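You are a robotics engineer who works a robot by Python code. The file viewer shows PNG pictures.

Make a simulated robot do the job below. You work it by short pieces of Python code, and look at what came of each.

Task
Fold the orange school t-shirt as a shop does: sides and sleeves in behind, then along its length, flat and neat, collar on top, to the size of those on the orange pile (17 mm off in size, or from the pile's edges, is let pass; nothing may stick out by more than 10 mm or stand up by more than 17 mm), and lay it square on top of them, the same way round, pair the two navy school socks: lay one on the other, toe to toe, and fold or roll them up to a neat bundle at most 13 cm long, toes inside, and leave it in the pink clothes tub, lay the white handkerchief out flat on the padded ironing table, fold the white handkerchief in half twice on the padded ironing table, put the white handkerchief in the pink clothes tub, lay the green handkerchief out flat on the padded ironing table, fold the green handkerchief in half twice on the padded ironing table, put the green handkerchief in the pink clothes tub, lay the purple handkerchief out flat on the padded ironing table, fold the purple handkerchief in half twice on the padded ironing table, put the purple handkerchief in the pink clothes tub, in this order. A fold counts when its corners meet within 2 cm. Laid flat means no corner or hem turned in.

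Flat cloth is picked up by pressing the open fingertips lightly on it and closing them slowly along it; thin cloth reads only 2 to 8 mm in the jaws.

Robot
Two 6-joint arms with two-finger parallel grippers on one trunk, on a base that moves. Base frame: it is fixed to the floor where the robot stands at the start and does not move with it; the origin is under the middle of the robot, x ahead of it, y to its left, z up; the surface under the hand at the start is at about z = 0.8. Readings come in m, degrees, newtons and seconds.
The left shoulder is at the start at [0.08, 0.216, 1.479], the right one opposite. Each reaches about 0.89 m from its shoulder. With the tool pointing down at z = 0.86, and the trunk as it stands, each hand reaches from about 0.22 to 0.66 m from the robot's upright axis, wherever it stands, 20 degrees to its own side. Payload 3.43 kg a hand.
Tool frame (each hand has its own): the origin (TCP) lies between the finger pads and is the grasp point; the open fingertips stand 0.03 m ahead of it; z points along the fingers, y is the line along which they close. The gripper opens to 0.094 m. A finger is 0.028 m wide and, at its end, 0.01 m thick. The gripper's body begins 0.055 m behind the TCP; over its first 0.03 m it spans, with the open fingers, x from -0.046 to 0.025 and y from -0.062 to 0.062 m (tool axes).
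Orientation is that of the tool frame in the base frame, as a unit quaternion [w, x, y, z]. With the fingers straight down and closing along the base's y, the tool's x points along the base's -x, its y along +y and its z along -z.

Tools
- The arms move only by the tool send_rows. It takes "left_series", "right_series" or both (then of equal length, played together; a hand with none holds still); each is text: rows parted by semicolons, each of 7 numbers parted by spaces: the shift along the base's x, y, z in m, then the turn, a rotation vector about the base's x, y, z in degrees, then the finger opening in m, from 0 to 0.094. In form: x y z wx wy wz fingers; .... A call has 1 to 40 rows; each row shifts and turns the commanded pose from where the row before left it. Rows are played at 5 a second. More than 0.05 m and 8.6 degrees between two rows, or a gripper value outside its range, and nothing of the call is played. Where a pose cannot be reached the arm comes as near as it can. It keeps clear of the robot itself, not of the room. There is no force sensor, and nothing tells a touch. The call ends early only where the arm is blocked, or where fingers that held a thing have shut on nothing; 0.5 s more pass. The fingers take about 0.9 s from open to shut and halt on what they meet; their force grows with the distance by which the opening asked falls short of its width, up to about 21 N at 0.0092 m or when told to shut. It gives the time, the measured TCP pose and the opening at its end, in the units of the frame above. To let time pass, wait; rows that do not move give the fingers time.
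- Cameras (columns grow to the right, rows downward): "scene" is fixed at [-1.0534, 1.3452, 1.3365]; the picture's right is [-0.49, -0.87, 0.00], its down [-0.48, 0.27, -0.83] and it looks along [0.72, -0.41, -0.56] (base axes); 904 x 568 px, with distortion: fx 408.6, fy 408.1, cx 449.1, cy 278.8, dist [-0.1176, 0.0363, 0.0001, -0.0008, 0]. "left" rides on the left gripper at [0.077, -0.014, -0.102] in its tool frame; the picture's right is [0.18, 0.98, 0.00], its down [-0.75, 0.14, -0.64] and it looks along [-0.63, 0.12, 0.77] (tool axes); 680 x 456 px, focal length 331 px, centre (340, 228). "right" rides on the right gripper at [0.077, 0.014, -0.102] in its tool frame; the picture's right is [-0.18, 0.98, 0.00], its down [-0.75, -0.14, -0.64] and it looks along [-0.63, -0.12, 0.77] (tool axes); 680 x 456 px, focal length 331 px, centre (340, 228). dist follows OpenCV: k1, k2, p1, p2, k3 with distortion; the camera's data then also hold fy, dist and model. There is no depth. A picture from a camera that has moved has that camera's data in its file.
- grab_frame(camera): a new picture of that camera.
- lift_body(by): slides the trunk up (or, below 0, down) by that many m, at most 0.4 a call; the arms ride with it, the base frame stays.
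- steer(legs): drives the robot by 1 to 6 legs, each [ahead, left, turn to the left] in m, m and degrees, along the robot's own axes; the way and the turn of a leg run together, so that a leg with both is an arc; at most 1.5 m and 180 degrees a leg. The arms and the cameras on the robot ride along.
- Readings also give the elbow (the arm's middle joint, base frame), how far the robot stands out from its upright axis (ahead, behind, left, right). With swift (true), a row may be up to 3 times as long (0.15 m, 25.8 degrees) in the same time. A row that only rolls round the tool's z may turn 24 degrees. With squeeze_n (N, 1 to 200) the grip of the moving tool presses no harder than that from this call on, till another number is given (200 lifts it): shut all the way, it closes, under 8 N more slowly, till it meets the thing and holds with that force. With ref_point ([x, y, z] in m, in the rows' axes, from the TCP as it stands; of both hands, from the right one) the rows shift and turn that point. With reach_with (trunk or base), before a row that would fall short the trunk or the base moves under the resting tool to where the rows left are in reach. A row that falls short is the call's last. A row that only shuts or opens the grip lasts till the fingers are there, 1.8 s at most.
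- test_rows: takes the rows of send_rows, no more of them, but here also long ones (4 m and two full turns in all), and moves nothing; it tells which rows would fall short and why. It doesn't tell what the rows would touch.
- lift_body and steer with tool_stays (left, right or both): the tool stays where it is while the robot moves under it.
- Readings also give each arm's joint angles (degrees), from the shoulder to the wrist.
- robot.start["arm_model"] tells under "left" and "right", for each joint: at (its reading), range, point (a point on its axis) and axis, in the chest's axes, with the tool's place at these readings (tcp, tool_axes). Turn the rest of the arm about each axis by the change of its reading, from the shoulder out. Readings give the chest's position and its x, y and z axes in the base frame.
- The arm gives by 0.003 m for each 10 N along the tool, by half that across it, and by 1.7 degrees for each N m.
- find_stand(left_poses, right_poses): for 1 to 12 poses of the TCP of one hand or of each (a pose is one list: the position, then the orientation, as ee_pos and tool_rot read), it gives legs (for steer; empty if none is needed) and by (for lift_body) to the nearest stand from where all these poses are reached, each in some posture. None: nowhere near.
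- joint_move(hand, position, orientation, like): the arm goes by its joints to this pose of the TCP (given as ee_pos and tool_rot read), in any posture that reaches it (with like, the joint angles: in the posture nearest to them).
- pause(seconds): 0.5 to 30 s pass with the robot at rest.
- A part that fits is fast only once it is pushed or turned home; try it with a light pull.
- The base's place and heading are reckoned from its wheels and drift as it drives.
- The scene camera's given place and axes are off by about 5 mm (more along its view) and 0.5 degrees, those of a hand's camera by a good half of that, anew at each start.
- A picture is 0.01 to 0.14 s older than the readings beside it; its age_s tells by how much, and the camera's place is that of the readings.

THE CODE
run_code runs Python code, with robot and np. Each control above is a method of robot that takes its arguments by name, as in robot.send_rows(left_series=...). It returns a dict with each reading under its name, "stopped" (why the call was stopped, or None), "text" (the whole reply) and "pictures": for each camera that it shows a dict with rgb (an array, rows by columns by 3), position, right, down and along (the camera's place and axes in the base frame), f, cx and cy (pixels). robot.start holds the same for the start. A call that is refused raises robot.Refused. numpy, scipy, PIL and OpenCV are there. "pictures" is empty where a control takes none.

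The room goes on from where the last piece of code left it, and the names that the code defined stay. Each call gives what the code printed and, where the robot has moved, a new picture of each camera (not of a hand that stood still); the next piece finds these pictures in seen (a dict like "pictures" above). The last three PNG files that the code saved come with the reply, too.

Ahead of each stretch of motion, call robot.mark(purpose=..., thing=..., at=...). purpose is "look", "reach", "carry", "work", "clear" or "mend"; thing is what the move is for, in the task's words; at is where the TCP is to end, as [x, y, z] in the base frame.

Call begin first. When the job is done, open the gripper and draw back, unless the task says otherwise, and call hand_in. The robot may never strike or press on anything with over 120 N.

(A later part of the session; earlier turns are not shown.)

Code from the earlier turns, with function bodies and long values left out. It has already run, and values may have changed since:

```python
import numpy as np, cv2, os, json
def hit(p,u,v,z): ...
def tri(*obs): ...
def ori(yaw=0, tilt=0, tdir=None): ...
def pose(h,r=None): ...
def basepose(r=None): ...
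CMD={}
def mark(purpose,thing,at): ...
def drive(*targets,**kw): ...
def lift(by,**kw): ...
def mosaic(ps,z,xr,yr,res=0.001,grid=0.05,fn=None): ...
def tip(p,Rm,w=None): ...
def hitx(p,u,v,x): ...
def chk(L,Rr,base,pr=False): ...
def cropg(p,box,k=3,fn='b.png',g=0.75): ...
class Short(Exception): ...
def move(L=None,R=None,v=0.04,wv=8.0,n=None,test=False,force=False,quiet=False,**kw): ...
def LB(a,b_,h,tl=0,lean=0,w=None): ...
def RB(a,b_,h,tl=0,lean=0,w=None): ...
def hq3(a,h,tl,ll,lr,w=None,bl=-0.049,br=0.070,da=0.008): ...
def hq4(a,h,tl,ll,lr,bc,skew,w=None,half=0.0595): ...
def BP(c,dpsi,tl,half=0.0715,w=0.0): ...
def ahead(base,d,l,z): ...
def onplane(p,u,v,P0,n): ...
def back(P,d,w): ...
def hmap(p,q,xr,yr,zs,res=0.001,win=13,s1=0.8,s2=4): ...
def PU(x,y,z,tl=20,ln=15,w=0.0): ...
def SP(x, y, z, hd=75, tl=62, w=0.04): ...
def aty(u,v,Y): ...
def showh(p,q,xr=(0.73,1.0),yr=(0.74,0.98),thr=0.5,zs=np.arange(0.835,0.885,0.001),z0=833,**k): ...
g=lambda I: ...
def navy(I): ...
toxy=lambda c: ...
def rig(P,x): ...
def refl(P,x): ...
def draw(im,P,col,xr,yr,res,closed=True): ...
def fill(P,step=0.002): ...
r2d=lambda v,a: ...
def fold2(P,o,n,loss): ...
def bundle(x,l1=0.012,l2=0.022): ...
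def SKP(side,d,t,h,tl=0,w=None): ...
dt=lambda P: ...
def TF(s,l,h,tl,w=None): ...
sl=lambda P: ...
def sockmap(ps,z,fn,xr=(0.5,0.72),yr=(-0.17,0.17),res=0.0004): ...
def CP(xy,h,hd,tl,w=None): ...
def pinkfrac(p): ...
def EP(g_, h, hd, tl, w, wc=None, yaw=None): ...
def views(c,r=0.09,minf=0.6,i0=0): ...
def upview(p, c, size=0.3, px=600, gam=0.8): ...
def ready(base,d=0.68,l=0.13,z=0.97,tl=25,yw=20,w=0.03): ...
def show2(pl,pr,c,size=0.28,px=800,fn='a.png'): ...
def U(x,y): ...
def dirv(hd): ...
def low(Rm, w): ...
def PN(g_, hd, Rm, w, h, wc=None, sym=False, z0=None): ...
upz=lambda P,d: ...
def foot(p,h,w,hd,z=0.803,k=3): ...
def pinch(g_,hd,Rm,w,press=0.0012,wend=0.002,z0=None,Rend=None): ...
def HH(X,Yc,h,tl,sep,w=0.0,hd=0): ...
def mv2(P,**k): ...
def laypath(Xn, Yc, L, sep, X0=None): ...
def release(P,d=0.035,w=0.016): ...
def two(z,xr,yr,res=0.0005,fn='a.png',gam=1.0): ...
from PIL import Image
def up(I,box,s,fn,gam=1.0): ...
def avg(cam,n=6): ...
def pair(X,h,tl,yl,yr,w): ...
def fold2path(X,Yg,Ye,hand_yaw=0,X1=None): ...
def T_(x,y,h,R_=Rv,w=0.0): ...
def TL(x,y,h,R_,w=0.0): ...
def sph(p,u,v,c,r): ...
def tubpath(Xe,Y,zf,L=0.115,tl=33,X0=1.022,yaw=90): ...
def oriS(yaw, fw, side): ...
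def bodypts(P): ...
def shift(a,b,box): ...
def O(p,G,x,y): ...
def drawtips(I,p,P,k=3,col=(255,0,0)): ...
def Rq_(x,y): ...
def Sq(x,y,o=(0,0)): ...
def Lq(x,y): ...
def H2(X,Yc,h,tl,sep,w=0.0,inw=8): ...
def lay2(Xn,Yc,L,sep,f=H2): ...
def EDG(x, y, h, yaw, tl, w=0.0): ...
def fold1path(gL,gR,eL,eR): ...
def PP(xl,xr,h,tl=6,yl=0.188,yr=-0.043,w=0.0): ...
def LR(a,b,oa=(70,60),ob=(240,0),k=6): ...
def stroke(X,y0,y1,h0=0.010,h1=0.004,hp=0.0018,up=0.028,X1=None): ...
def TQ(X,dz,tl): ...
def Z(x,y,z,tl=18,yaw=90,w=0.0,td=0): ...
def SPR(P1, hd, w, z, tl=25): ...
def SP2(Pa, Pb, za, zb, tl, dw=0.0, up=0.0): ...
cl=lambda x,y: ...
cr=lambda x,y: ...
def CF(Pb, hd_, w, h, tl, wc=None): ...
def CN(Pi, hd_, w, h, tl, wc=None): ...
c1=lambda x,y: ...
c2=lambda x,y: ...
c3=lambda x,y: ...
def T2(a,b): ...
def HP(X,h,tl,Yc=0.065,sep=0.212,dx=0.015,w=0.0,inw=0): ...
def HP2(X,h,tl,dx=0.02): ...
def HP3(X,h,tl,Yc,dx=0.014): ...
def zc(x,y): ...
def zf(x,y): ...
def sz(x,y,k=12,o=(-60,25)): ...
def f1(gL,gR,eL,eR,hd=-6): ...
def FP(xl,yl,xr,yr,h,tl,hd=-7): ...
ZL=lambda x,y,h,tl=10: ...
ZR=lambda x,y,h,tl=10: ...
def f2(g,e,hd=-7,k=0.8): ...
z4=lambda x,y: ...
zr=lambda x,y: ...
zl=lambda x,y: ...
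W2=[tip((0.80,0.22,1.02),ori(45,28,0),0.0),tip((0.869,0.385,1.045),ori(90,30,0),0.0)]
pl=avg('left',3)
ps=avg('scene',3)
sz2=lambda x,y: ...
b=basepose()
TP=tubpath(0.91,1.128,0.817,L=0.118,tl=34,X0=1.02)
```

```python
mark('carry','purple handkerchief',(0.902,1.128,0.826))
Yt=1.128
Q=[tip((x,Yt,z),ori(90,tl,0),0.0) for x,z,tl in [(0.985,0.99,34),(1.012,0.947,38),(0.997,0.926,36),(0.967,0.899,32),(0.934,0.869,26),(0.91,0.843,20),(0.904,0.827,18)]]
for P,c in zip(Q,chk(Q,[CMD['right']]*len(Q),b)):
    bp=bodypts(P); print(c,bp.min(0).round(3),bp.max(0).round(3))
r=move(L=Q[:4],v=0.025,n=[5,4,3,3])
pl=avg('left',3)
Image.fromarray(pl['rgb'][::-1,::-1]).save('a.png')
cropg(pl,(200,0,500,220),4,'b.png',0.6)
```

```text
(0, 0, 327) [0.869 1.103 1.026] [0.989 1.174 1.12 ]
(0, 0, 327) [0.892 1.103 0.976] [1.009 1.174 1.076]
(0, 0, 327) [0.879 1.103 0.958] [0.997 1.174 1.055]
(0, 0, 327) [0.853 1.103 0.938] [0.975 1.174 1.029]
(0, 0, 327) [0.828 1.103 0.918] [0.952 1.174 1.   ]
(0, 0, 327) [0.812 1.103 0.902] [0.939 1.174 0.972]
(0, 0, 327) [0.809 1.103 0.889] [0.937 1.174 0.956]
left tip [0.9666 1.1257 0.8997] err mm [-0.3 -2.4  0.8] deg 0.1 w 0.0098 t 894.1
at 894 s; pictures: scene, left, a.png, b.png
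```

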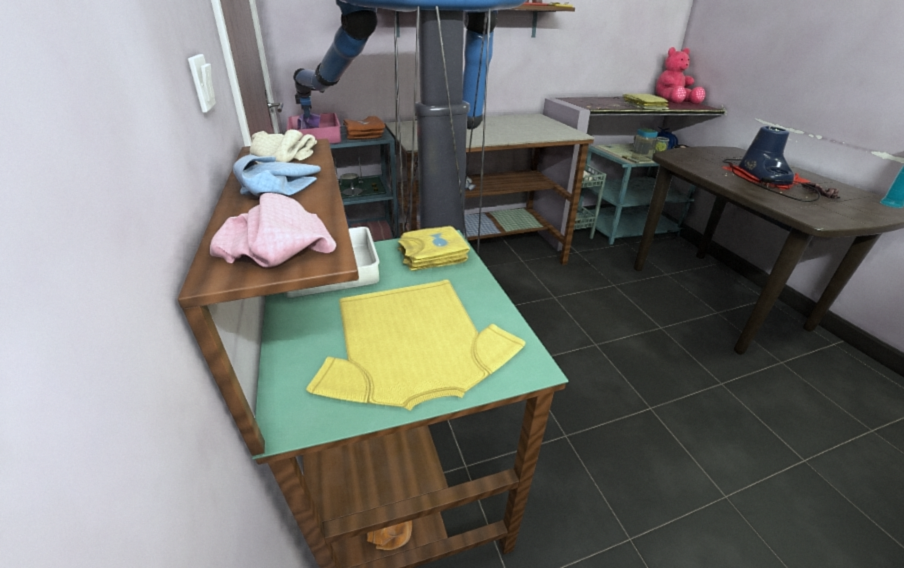

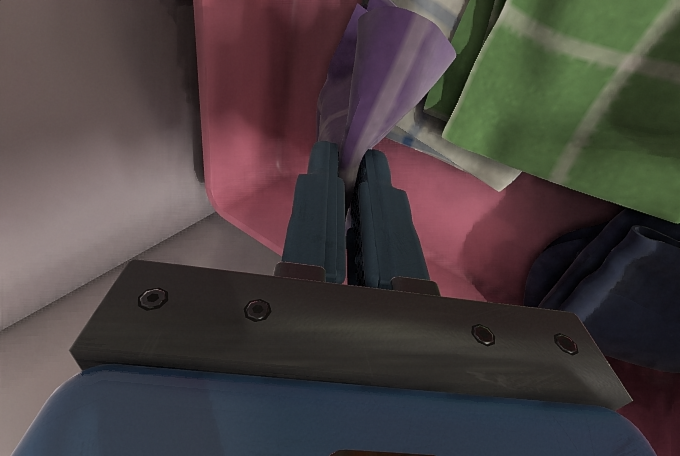

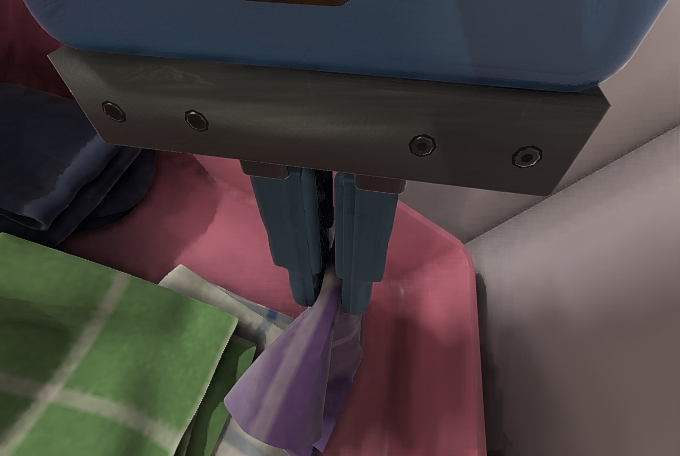

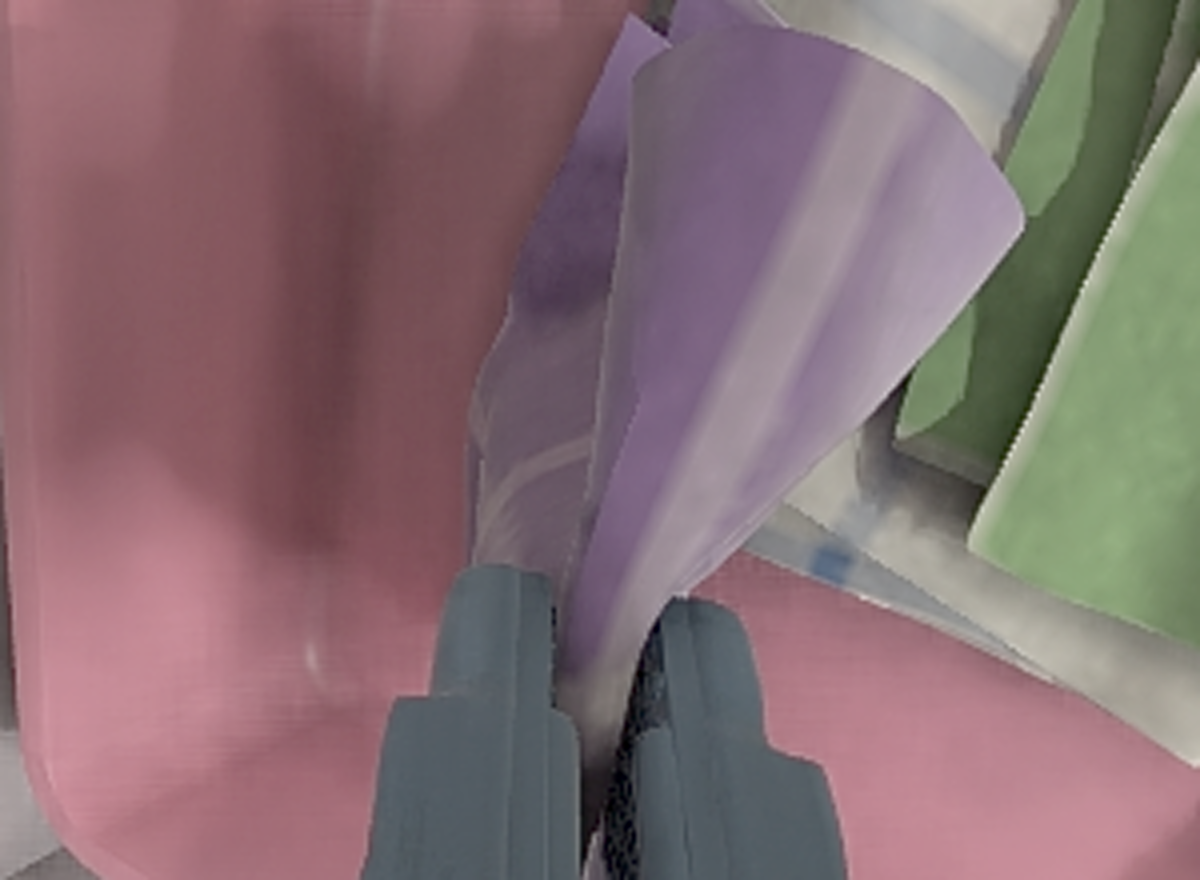

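```python
r=move(L=Q[4:],v=0.015,n=[3,3,2])
pl=avg('left',3)
Image.fromarray(pl['rgb'][::-1,::-1]).save('a.png')
cropg(pl,(100,0,500,280),3,'b.png',0.6)
```

```text
left tip [0.9042 1.1263 0.8277] err mm [ 0.2 -1.8  0.7] deg 0.1 w 0.0034 t 896.2
at 896 s; pictures: scene, left, a.png, b.png
```

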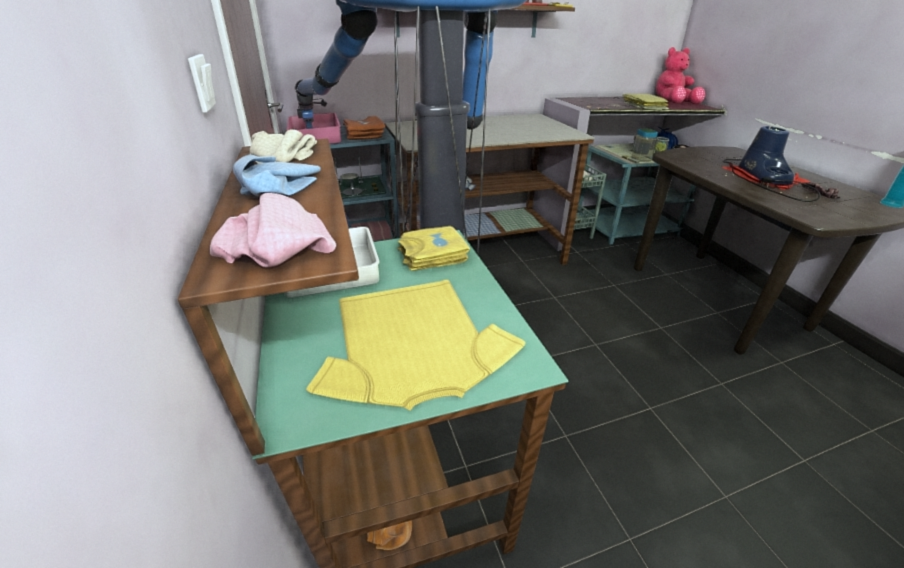

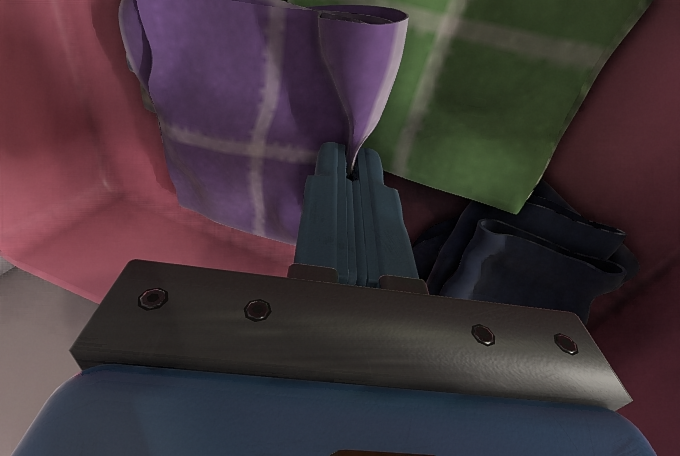

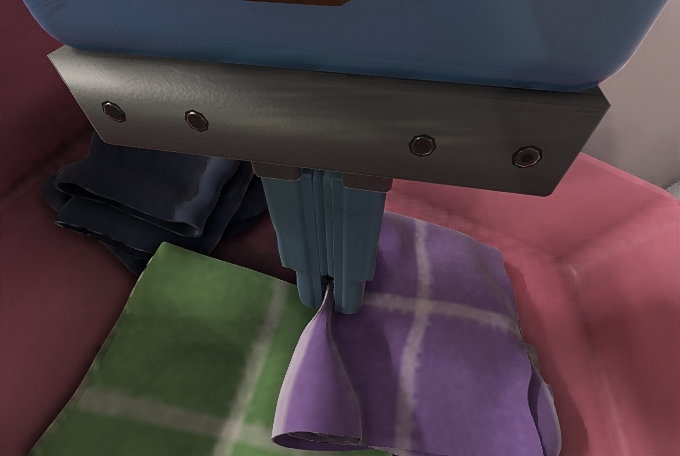

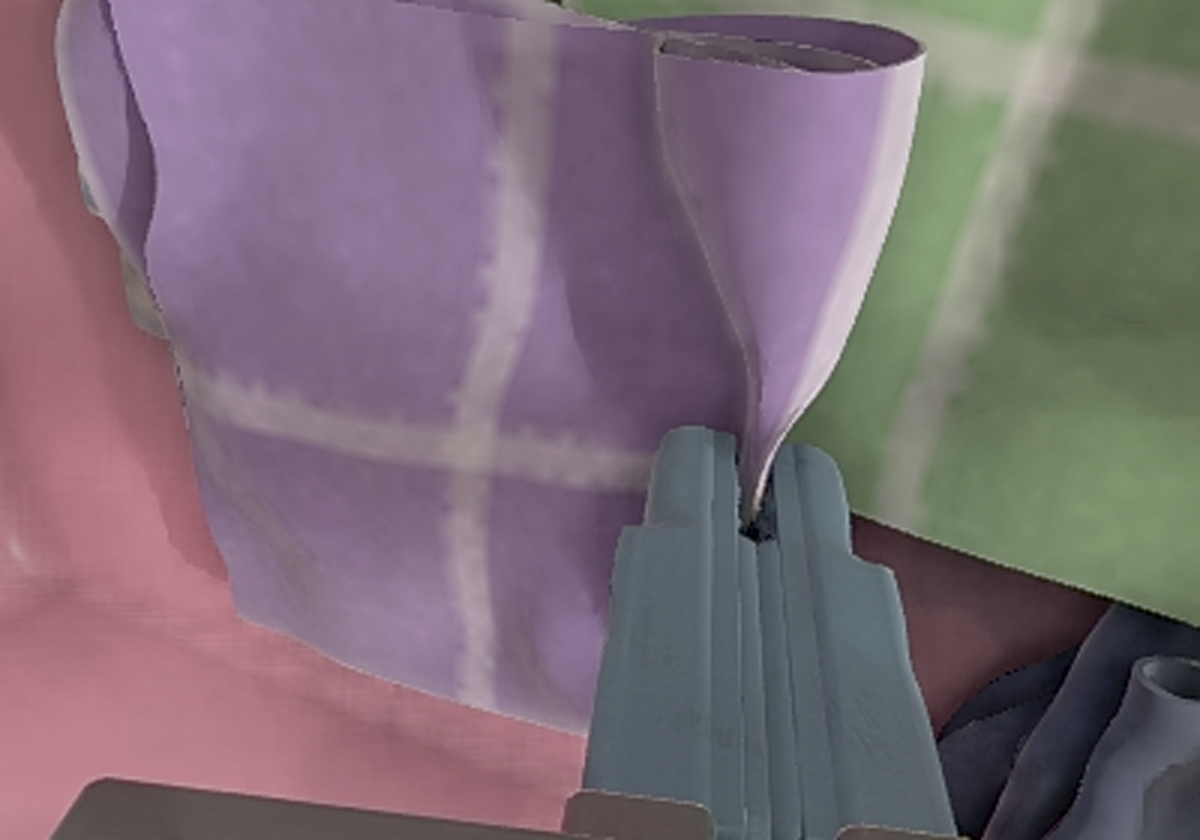

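```python
mark('clear','purple handkerchief',(0.89,1.04,0.95))
Pf=Q[-1]
W=[back(Pf,0.003,0.02),back(Pf,0.045,0.024),tip((0.89,1.10,0.915),ori(90,22,0),0.03),tip((0.895,1.035,0.96),ori(88,25,0),0.04)]
print(chk(W,[CMD['right']]*4,b))
r=move(L=W,v=0.025,n=[2,3,2,3])
pl=avg('left',4)
Image.fromarray(pl['rgb'][::-1,::-1]).save('a.png')
cropg(pl,(100,0,480,260),3,'b.png',0.6)
mosaic([pl],0.818,(0.78,1.08),(0.95,1.24),0.0003,fn='c.png')
```

```text
[(0, 0, 327), (0, 0, 327), (0, 0, 327), (0, 0, 327)]
left tip [0.8957 1.0325 0.9598] err mm [ 0.7 -2.5 -0.2] deg 0.1 w 0.0403 t 899.1
at 899 s; pictures: scene, left, a.png, b.png, c.png
```

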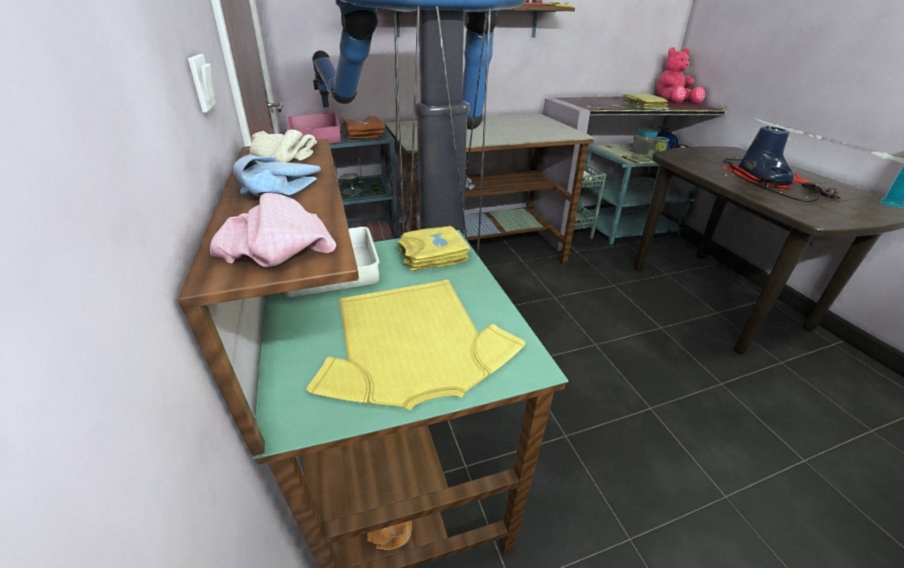

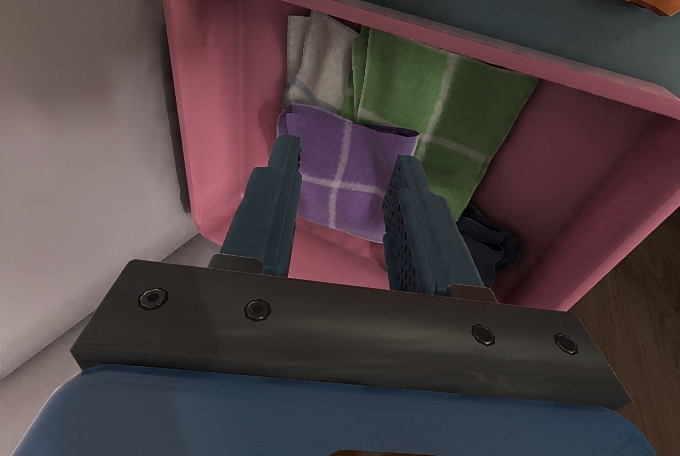

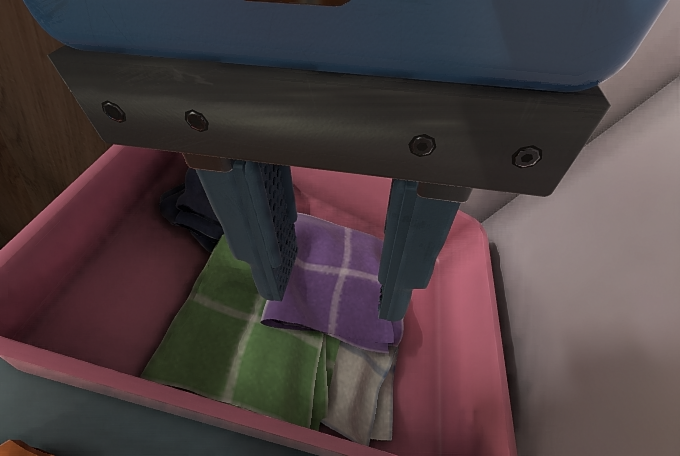

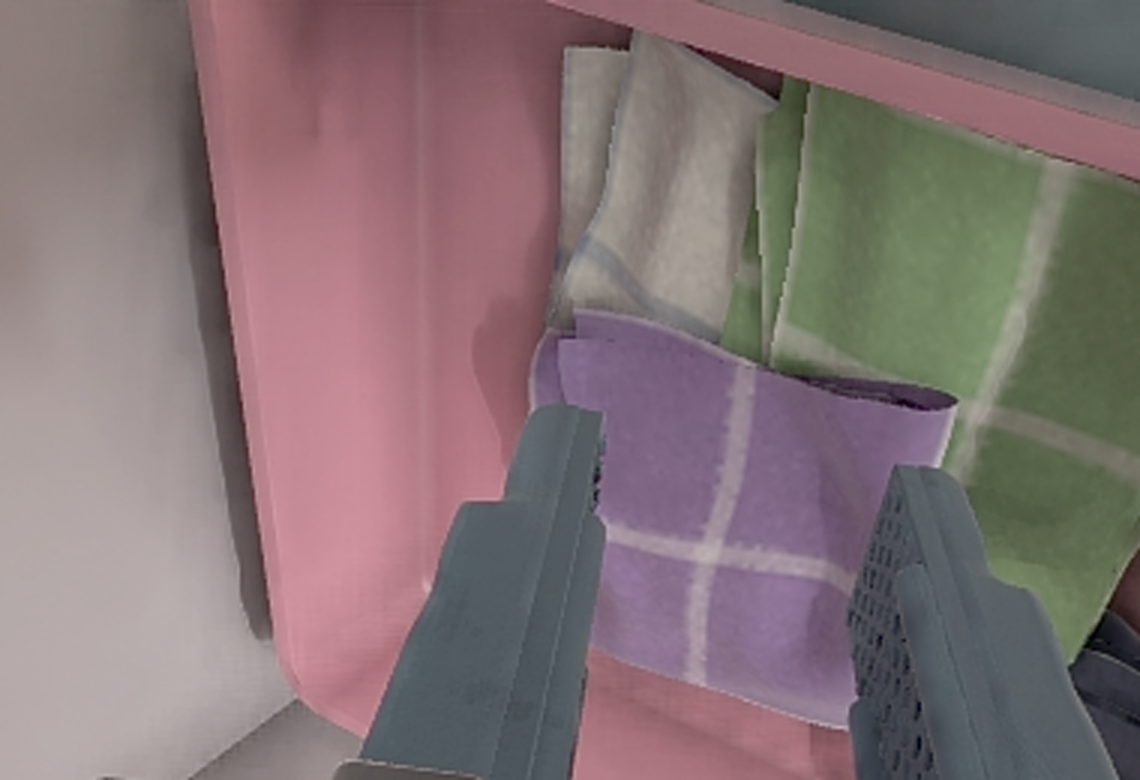

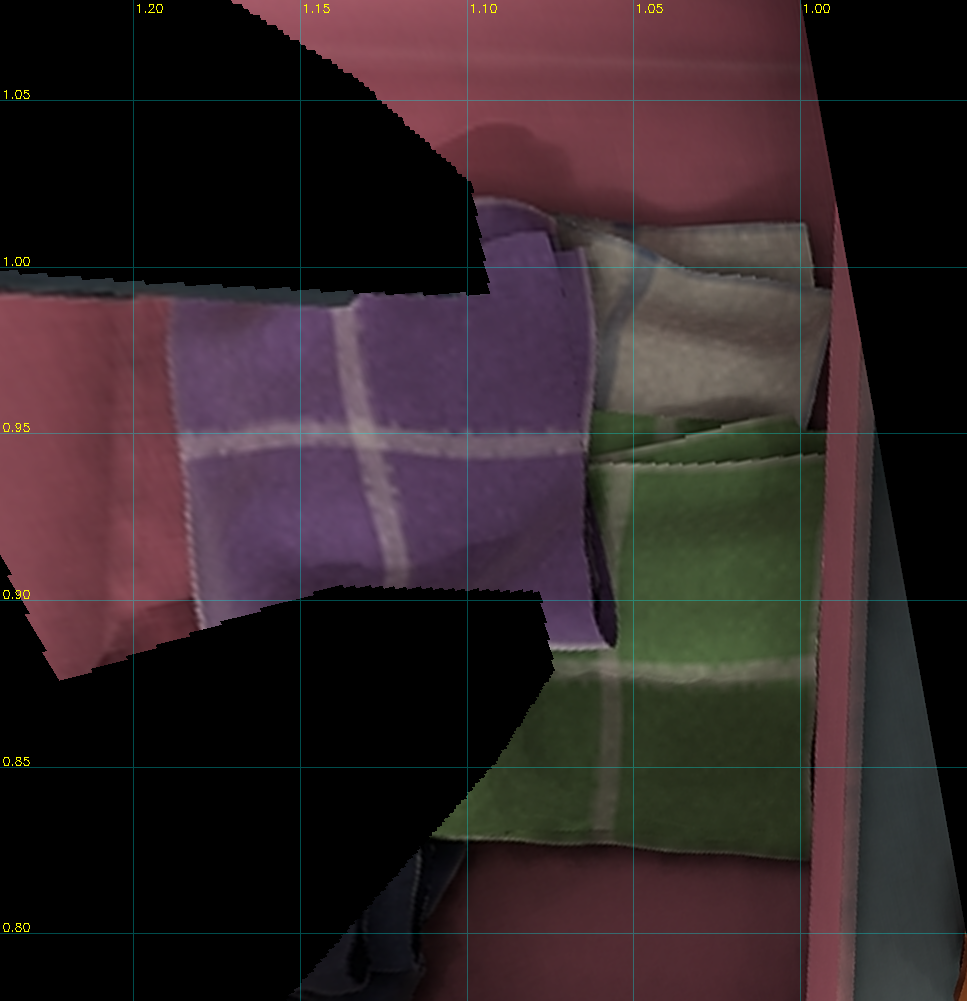

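```python
pl=avg('left',8); plA=pl
im=pl['rgb'][0:140,265:405].astype(float); im=np.clip((im/150.)**0.7*255,0,255).astype(np.uint8)
Image.fromarray(cv2.resize(im,None,fx=8,fy=8,interpolation=cv2.INTER_CUBIC)).save('a.png')
print(pl['position'])
print(r['text'][-900:])
```

```text
[0.8514 0.9546 1.0835]
clock: 899.1
left_ee_pos: [1.0841, 0.8188, 0.987]
left_tool_rot: [0.138, -0.599, 0.771, -0.167]
left_width: 0.0403
left_joint angles: [10.2, 39.4, 0.0, 75.9, 4.5, -90.7, 78.8]
left_elbow: [0.696, 0.848, 1.071]
right_ee_pos: [0.7384, 0.3618, 0.9891]
right_tool_rot: [0.214, -0.067, 0.974, -0.022]
right_width: 0.0205
right_joint angles: [0.9, 4.9, 0.0, 131.7, 5.0, -112.1, -18.0]
right_elbow: [0.413, 0.42, 0.97]
left joints allow a turn about the tool's z of: [250.0, -90.0]
trunk travel left (down, up): [-0.659, 0.181]
robot x, y, heading: [0.3144, 0.6644, -12.2]
stands out: [0.76, 0.38, 0.36, 0.37]
chest position: [0.3148, 0.6637, 1.3275]
chest axes: [[0.9774, -0.2113, -0.0003], [0.2113, 0.9774, -0.0001], [0.0003, 0.0, 1.0]]
at 899 s; pictures: a.png
```

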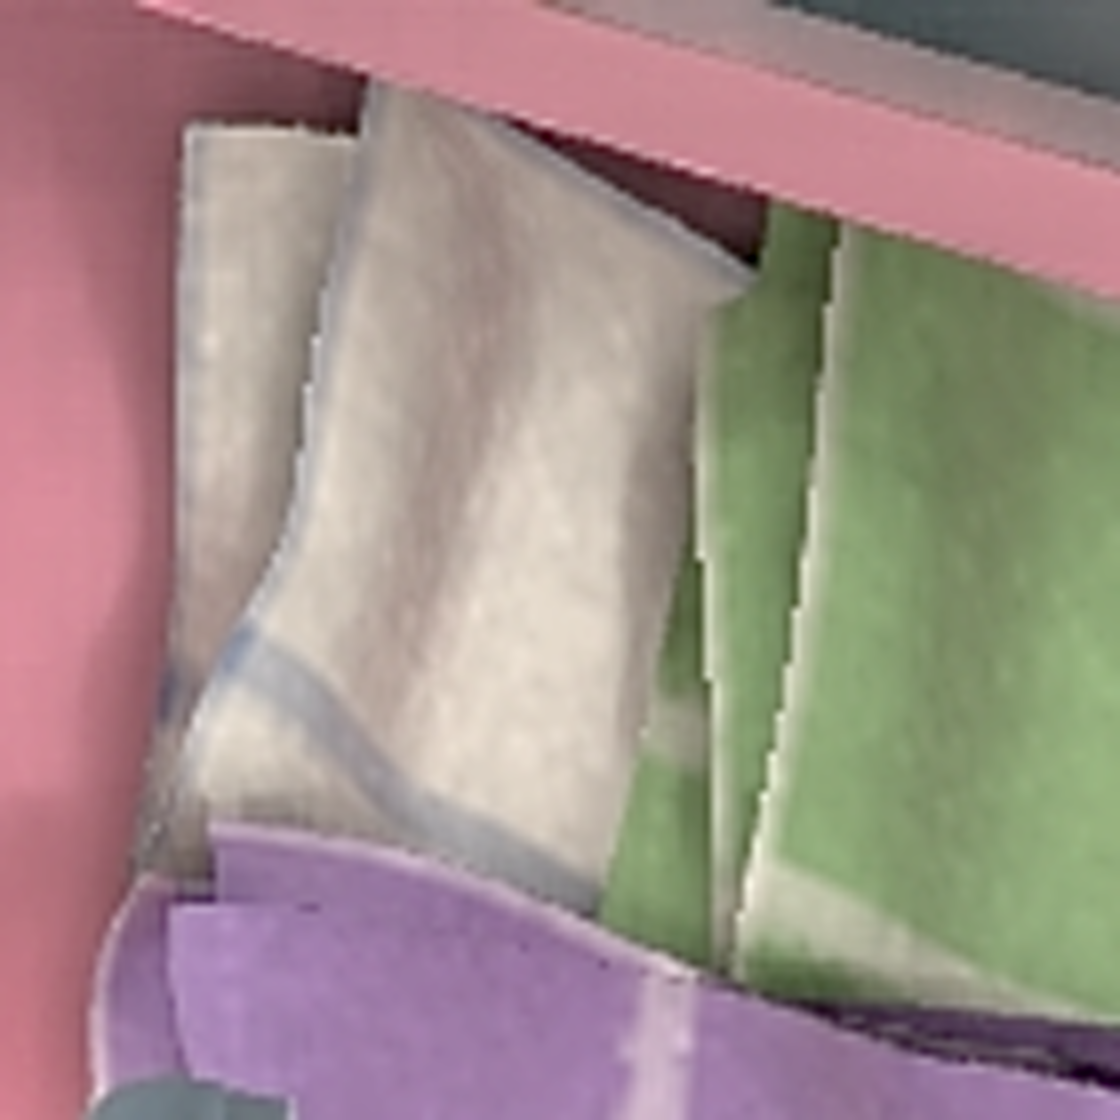

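```python
b=basepose()
def TT(x,y,z,fwd=34,lean=14,w=0.0,yaw=90):
    R_=oriS(yaw,-lean,-fwd); return tip((x,y,z+low(R_,w)),R_,w)
for fwd in (30,36,42):
    for cz in (1.3275,1.29,1.26):
        Ps=[TT(0.95,1.025,0.86,fwd),TT(0.97,1.012,0.812,fwd),TT(1.005,1.012,0.81,fwd)]
        print(fwd,cz,[c[0] for c in chk(Ps,[CMD['right']]*3,(b[0],b[1],b[2],cz))],bodypts(Ps[-1]).min(0).round(3))
P=TT(1.005,1.012,0.81,36); 
print([ (P[0]+P[1]@np.array([x,y,0.03])).round(3) for x in(-0.014,0.014) for y in(-0.01,0.01)])
print('cam',P[0]+P[1]@np.array([0.077,-0.014,-0.102]))
bp=bodypts(P); print(bp[np.argsort(bp[:,1])[:4]].round(3))
```

```text
30 1.3275 [0, 12, 38] [0.893 1.004 0.846]
30 1.29 [0, 0, 24] [0.893 1.004 0.846]
30 1.26 [0, 0, 15] [0.893 1.004 0.846]
36 1.3275 [0, 2, 28] [0.886 1.002 0.837]
36 1.29 [0, 0, 14] [0.886 1.002 0.837]
36 1.26 [0, 0, 4] [0.886 1.002 0.837]
42 1.3275 [0, 0, 21] [0.881 1.001 0.827]
42 1.29 [0, 0, 6] [0.881 1.001 0.827]
42 1.26 [0, 0, 0] [0.881 1.001 0.827]
[array([1.014, 1.026, 0.819]), array([0.998, 1.025, 0.808]), array([1.012, 0.999, 0.826]), array([0.996, 0.998, 0.814])]
cam [0.9339 0.9681 0.9455]
[[0.903 1.002 0.853]
 [0.886 1.009 0.876]
 [1.004 1.012 0.925]
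 [0.904 1.012 0.85 ]]
at 899 s; pictures: none, as the robot has not moved
```

```python
mark('mend','white handkerchief',(0.96,1.025,0.86))
lift(-0.052)
P=TT(0.962,1.028,0.858,36,13)
print(chk([P],[CMD['right']],basepose()),bodypts(P).min(0))
r=move(L=[P],v=0.025,n=[4])
pl=avg('left',6); plB=pl
Image.fromarray(pl['rgb'][::-1,::-1]).save('a.png')
im=pl['rgb'][0:220,200:480].astype(float); im=np.clip((im/170.)**0.7*255,0,255).astype(np.uint8)
Image.fromarray(cv2.resize(im,None,fx=4,fy=4,interpolation=cv2.INTER_CUBIC)).save('b.png')
print(pl['position'])
```

```text
left [0.8827 1.0325 0.9364] z-axis [ 0.423 -0.001 -0.906] yaw 87.9 w 0.0403 q [10.2, 39.4, 0.0, 76.1, 4.5, -90.8, 78.8]
right [0.6439 0.5121 0.9377] z-axis [ 0.413  0.076 -0.907] yaw 19.4 w 0.0205 q [0.9, 5.1, 0.0, 131.6, 5.0, -112.1, -18.0]
base [0.1647 0.7157 0.2    1.2756] t 900.3 stopped None
[(0, 0, 327)] [0.8431 1.0172 0.8855]
left tip [0.9616 1.0281 0.8639] err mm [-0.4  0.1 -0.8] deg 0.2 w 0.0000 t 901.6
[0.8917 0.9808 0.9909]
at 902 s; pictures: scene, right, left, a.png, b.png
```

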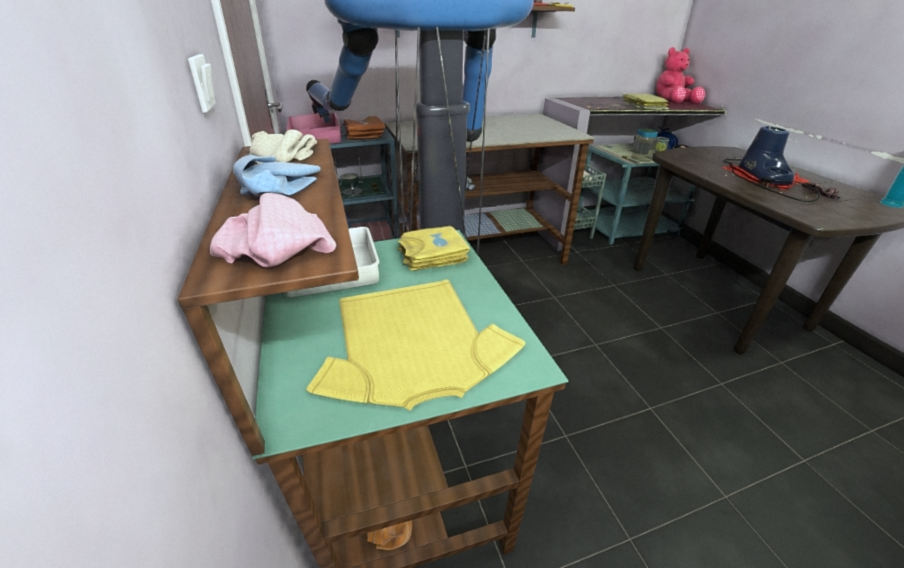

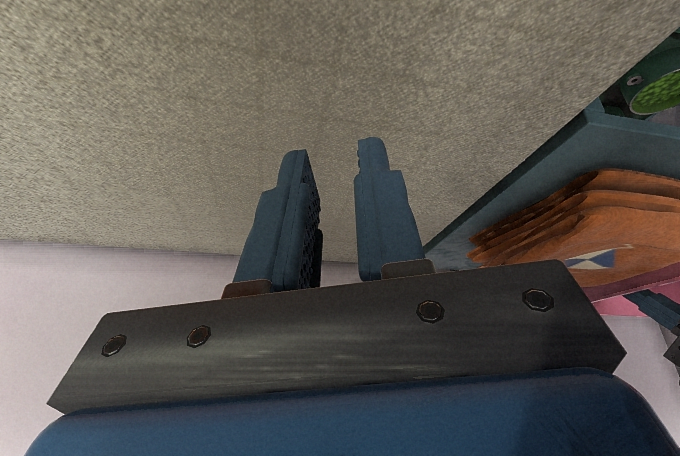

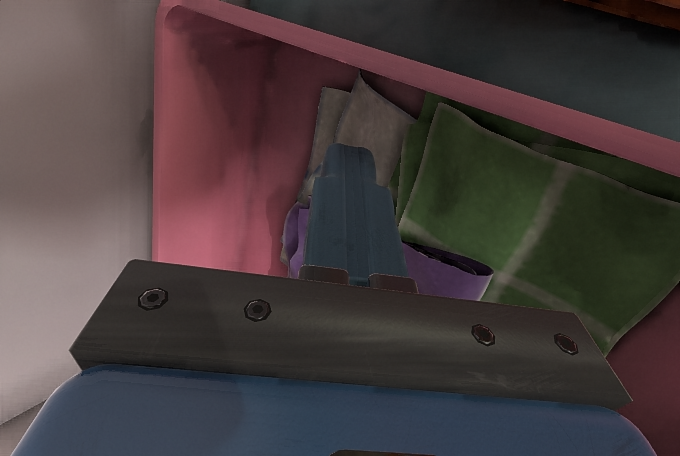

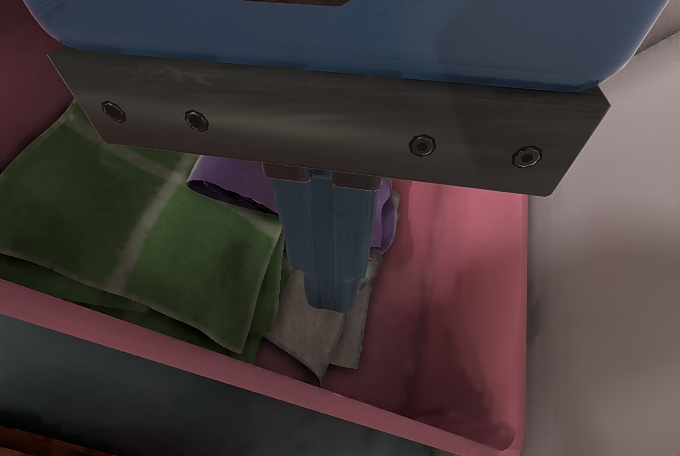

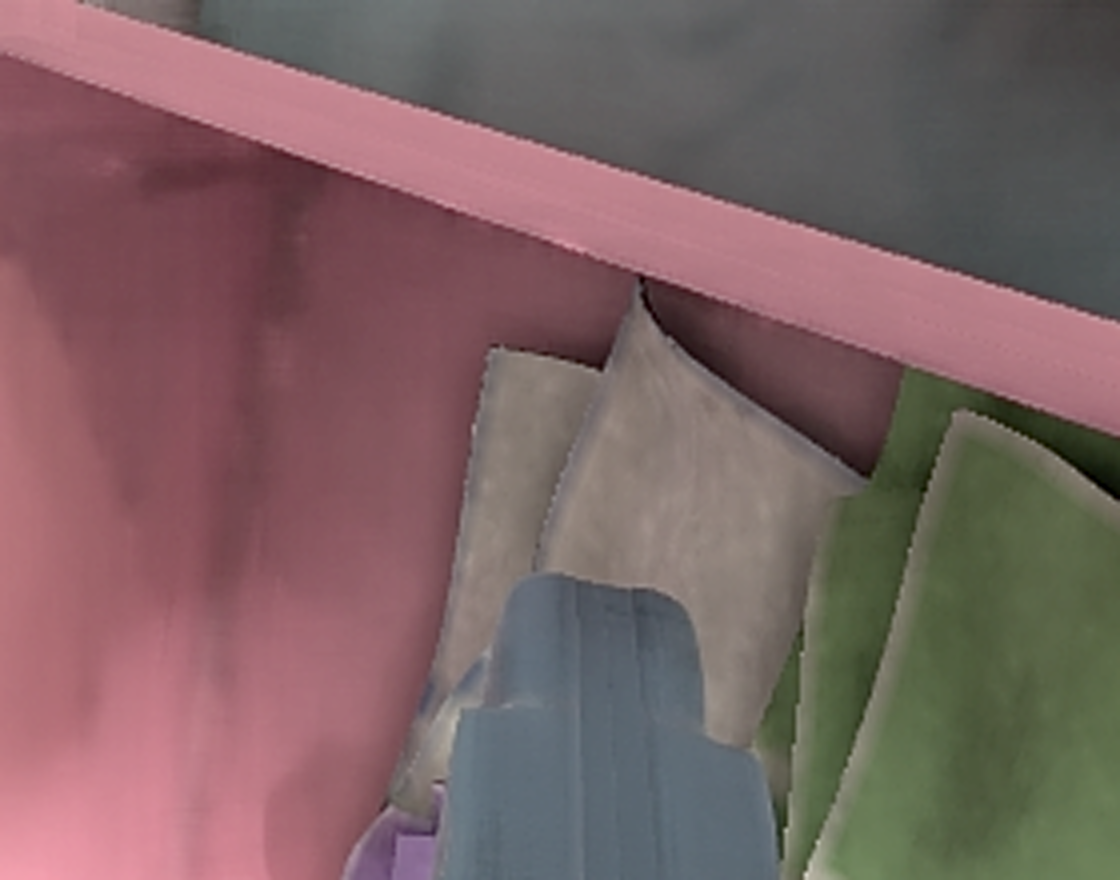

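```python
zA=lambda x,y:(265+x/8,y/8); zB=lambda x,y:(200+x/4,y/4)
print('white low',tri((plA,*zA(186,127)),(plB,*zB(492,347))))
print('white cross',tri((plA,*zA(358,135)),(plB,*zB(604,372))))
print('white top',[hit(plB,*zB(640,282),z) for z in (0.808,0.812,0.816,0.82)])
print('white top hem A',[hit(plA,*zA(372,82),z) for z in (0.808,0.812,0.816,0.82)])
print('white top hem B',[hit(plB,*zB(604,372),z) for z in (0.808,0.812,0.816,0.82)],[hit(plA,*zA(352,160),z) for z in (0.808,0.812,0.816,0.82)])
print('green D',tri((plA,*zA(712,310)),(plB,*zB(838,497))))
print('green C',[hit(plB,*zB(960,410),z) for z in (0.812,0.82,0.828,0.836)],[hit(plA,*zA(843,222),z) for z in (0.812,0.82,0.828,0.836)])
print('green low',[hit(plB,*zB(905,368),z) for z in (0.808,0.812,0.816)],[hit(plA,*zA(770,198),z) for z in (0.808,0.812,0.816)])
print('green/white',tri((plA,*zA(760,270)),(plB,*zB(872,485))))
print('purple D',tri((plA,*zA(212,828)),(plB,*zB(440,790))), 'C',tri((plA,*zA(168,908)),(plB,*zB(397,836))))
print('rim',hit(plB,*zB(640,275),0.879),hit(plA,*zA(372,80),0.879))
```

```text
white low (array([1.0094, 0.9979, 0.8234]), [array([ 0., -0.]), array([ 0., -0.])])
white cross (array([0.9994, 0.9976, 0.8075]), [array([-0.3,  0.2]), array([ 0.5, -0.2])])
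white top [array([0.9973, 0.9848, 0.808 ]), array([0.9949, 0.9847, 0.812 ]), array([0.9926, 0.9846, 0.816 ]), array([0.9903, 0.9845, 0.82  ])]
white top hem A [array([0.9978, 0.9926, 0.808 ]), array([0.9957, 0.992 , 0.812 ]), array([0.9935, 0.9915, 0.816 ]), array([0.9914, 0.9909, 0.82  ])]
white top hem B [array([0.9995, 0.9978, 0.808 ]), array([0.9971, 0.9974, 0.812 ]), array([0.9948, 0.997 , 0.816 ]), array([0.9924, 0.9966, 0.82  ])] [array([0.9993, 0.9995, 0.808 ]), array([0.9972, 0.9989, 0.812 ]), array([0.995 , 0.9982, 0.816 ]), array([0.9929, 0.9976, 0.82  ])]
green D (array([0.9541, 1.0022, 0.8192]), [array([-0. , -0.1]), array([0.1, 0.1])])
green C [array([0.9449, 0.9884, 0.812 ]), array([0.9426, 0.9881, 0.82  ]), array([0.9402, 0.9877, 0.828 ]), array([0.9378, 0.9874, 0.836 ])] [array([0.9453, 0.9937, 0.812 ]), array([0.9425, 0.9926, 0.82  ]), array([0.9397, 0.9914, 0.828 ]), array([0.937 , 0.9903, 0.836 ])]
green low [array([0.9551, 0.9857, 0.808 ]), array([0.9537, 0.9856, 0.812 ]), array([0.9523, 0.9855, 0.816 ])] [array([0.9543, 0.9939, 0.808 ]), array([0.9528, 0.9933, 0.812 ]), array([0.9513, 0.9927, 0.816 ])]
green/white (array([0.9582, 1.0018, 0.7967]), [array([0.2, 0.1]), array([-0.2, -0.3])])
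purple D (array([1.0009, 1.0635, 0.8247]), [array([0.3, 0.3]), array([-0.2, -0.5])]) C (array([1.0008, 1.0698, 0.8337]), [array([0.1, 0.1]), array([-0.1, -0.2])])
rim [0.9564 0.9827 0.879 ] [0.9601 0.9827 0.879 ]
at 902 s; pictures: none, as the robot has not moved
```

```python
def TE(x,y,z,fwd=36,lean=2):
    # near lower edge of the closed fingertips at x,y,z
    R_=oriS(90,-lean,-fwd); return tip(np.array([x,y,z])-0.007*R_[:,1]+[0,0,0.012*abs(R_[2,0])],R_,0.0)
S=[TE(0.970,1.02,0.832),TE(0.971,1.019,0.8105),TE(0.988,1.031,0.8105),TE(0.985,1.034,0.832),TT(0.962,1.046,0.858,36,13)]
print(S[0][1][:,1])
for P,c in zip(S,chk(S,[CMD['right']]*5,basepose())): print(c,bodypts(P).min(0).round(3),(P[0]+P[1]@np.array([0.077,-0.014,-0.102])).round(3))
r=move(L=S[:2],v=0.02,n=[2,3])
p1=avg('left',3)
r=move(L=S[2:3],v=0.02,n=[5])
p2_=avg('left',3)
def enh(p,box=(200,0,480,220),k=3):
    im=p['rgb'][box[1]:box[3],box[0]:box[2]].astype(float); m=np.percentile(im,99); im=np.clip((im/m)**0.7*255,0,255).astype(np.uint8)
    return cv2.resize(im,None,fx=k,fy=k,interpolation=cv2.INTER_CUBIC)
Image.fromarray(np.hstack([enh(p1),enh(p2_)])).save('a.png')
```

```text
[-0.809  -0.0106 -0.5877]
(0, 0, 327) [0.858 0.997 0.867] [0.909 0.948 0.954]
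(0, 0, 327) [0.859 0.996 0.846] [0.91  0.947 0.932]
(0, 0, 327) [0.876 1.008 0.846] [0.927 0.959 0.932]
(0, 0, 327) [0.873 1.011 0.867] [0.924 0.962 0.954]
(0, 0, 327) [0.843 1.035 0.886] [0.891 1.    0.993]
left tip [0.9765 1.0188 0.8146] err mm [-0.2 -0.3 -0.5] deg 0.2 w 0.0000 t 902.9
left tip [0.9929 1.0311 0.8145] err mm [-0.8  0.  -0.6] deg 0.2 w 0.0000 t 904.3
at 904 s; pictures: scene, left, a.png
```

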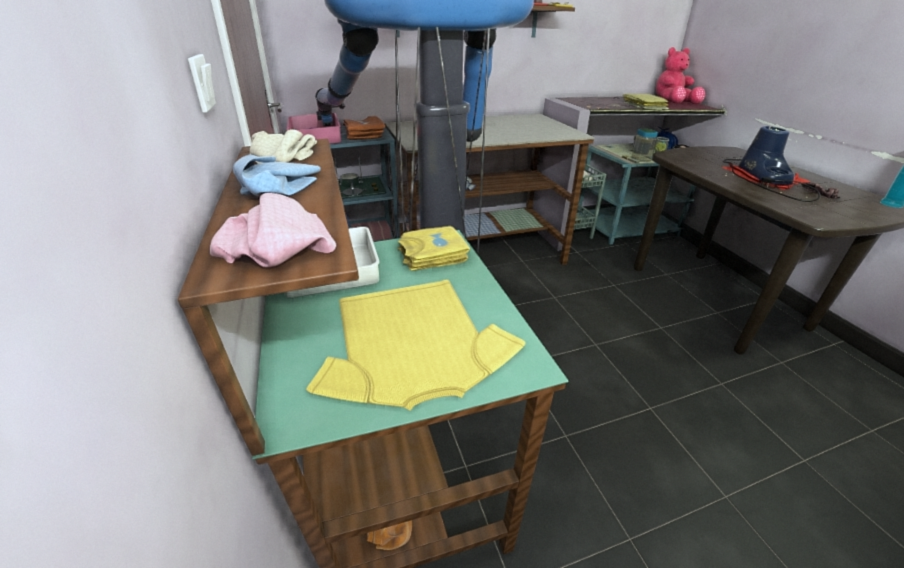

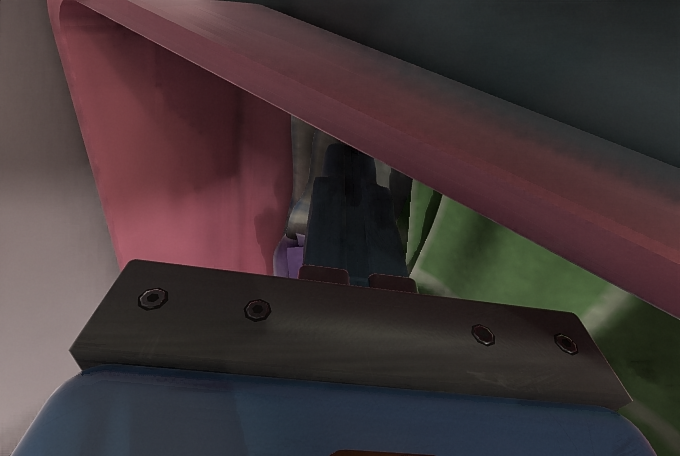

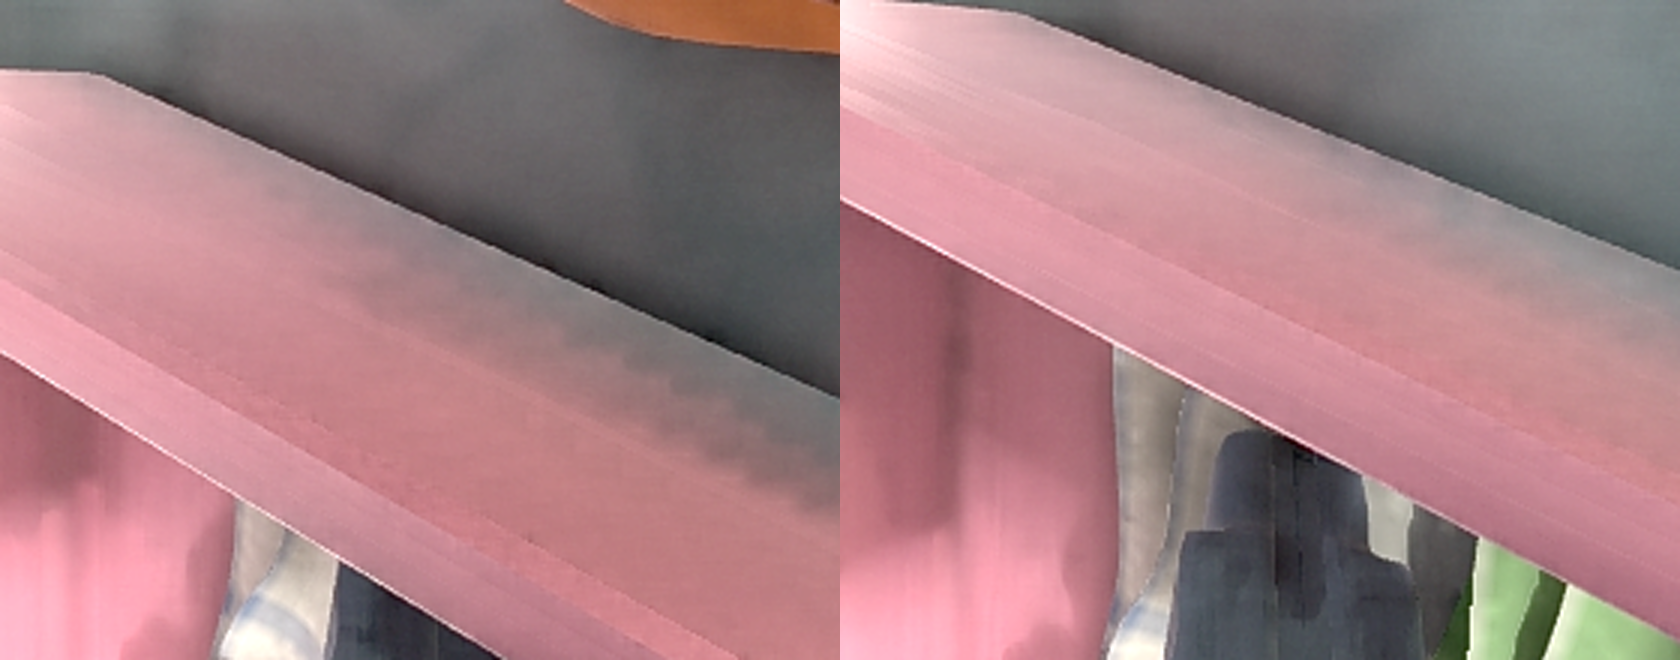

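```python
for p,uv in [(p1,(200+235/3,505/3)),(p1,(200+285/3,540/3)),(p2_,(200+(1115-840)/3,400/3)),(p2_,(200+(1180-840)/3,420/3)),(p2_,(200+(1170-840)/3,540/3))]: print(hit(p,*uv,0.811))
r=move(L=S[3:],v=0.02,n=[2,3])
pl=avg('left',6); plC=pl
Image.fromarray(enh(pl,(260,0,500,220),5)).save('a.png')
mosaic([pl],0.815,(0.90,1.05),(0.96,1.10),0.00015,grid=0.01,fn='b.png')
print(pl['position'])
```

```text
[1.0165 1.034  0.811 ]
[1.0044 1.0352 0.811 ]
[1.0261 1.0239 0.811 ]
[1.0127 1.0218 0.811 ]
[1.011  1.0427 0.811 ]
left tip [0.9612 1.0457 0.8639] err mm [-1.  -0.5 -0.8] deg 0.6 w 0.0000 t 905.8
[0.8906 0.9978 0.9902]
at 906 s; pictures: scene, left, a.png, b.png
```

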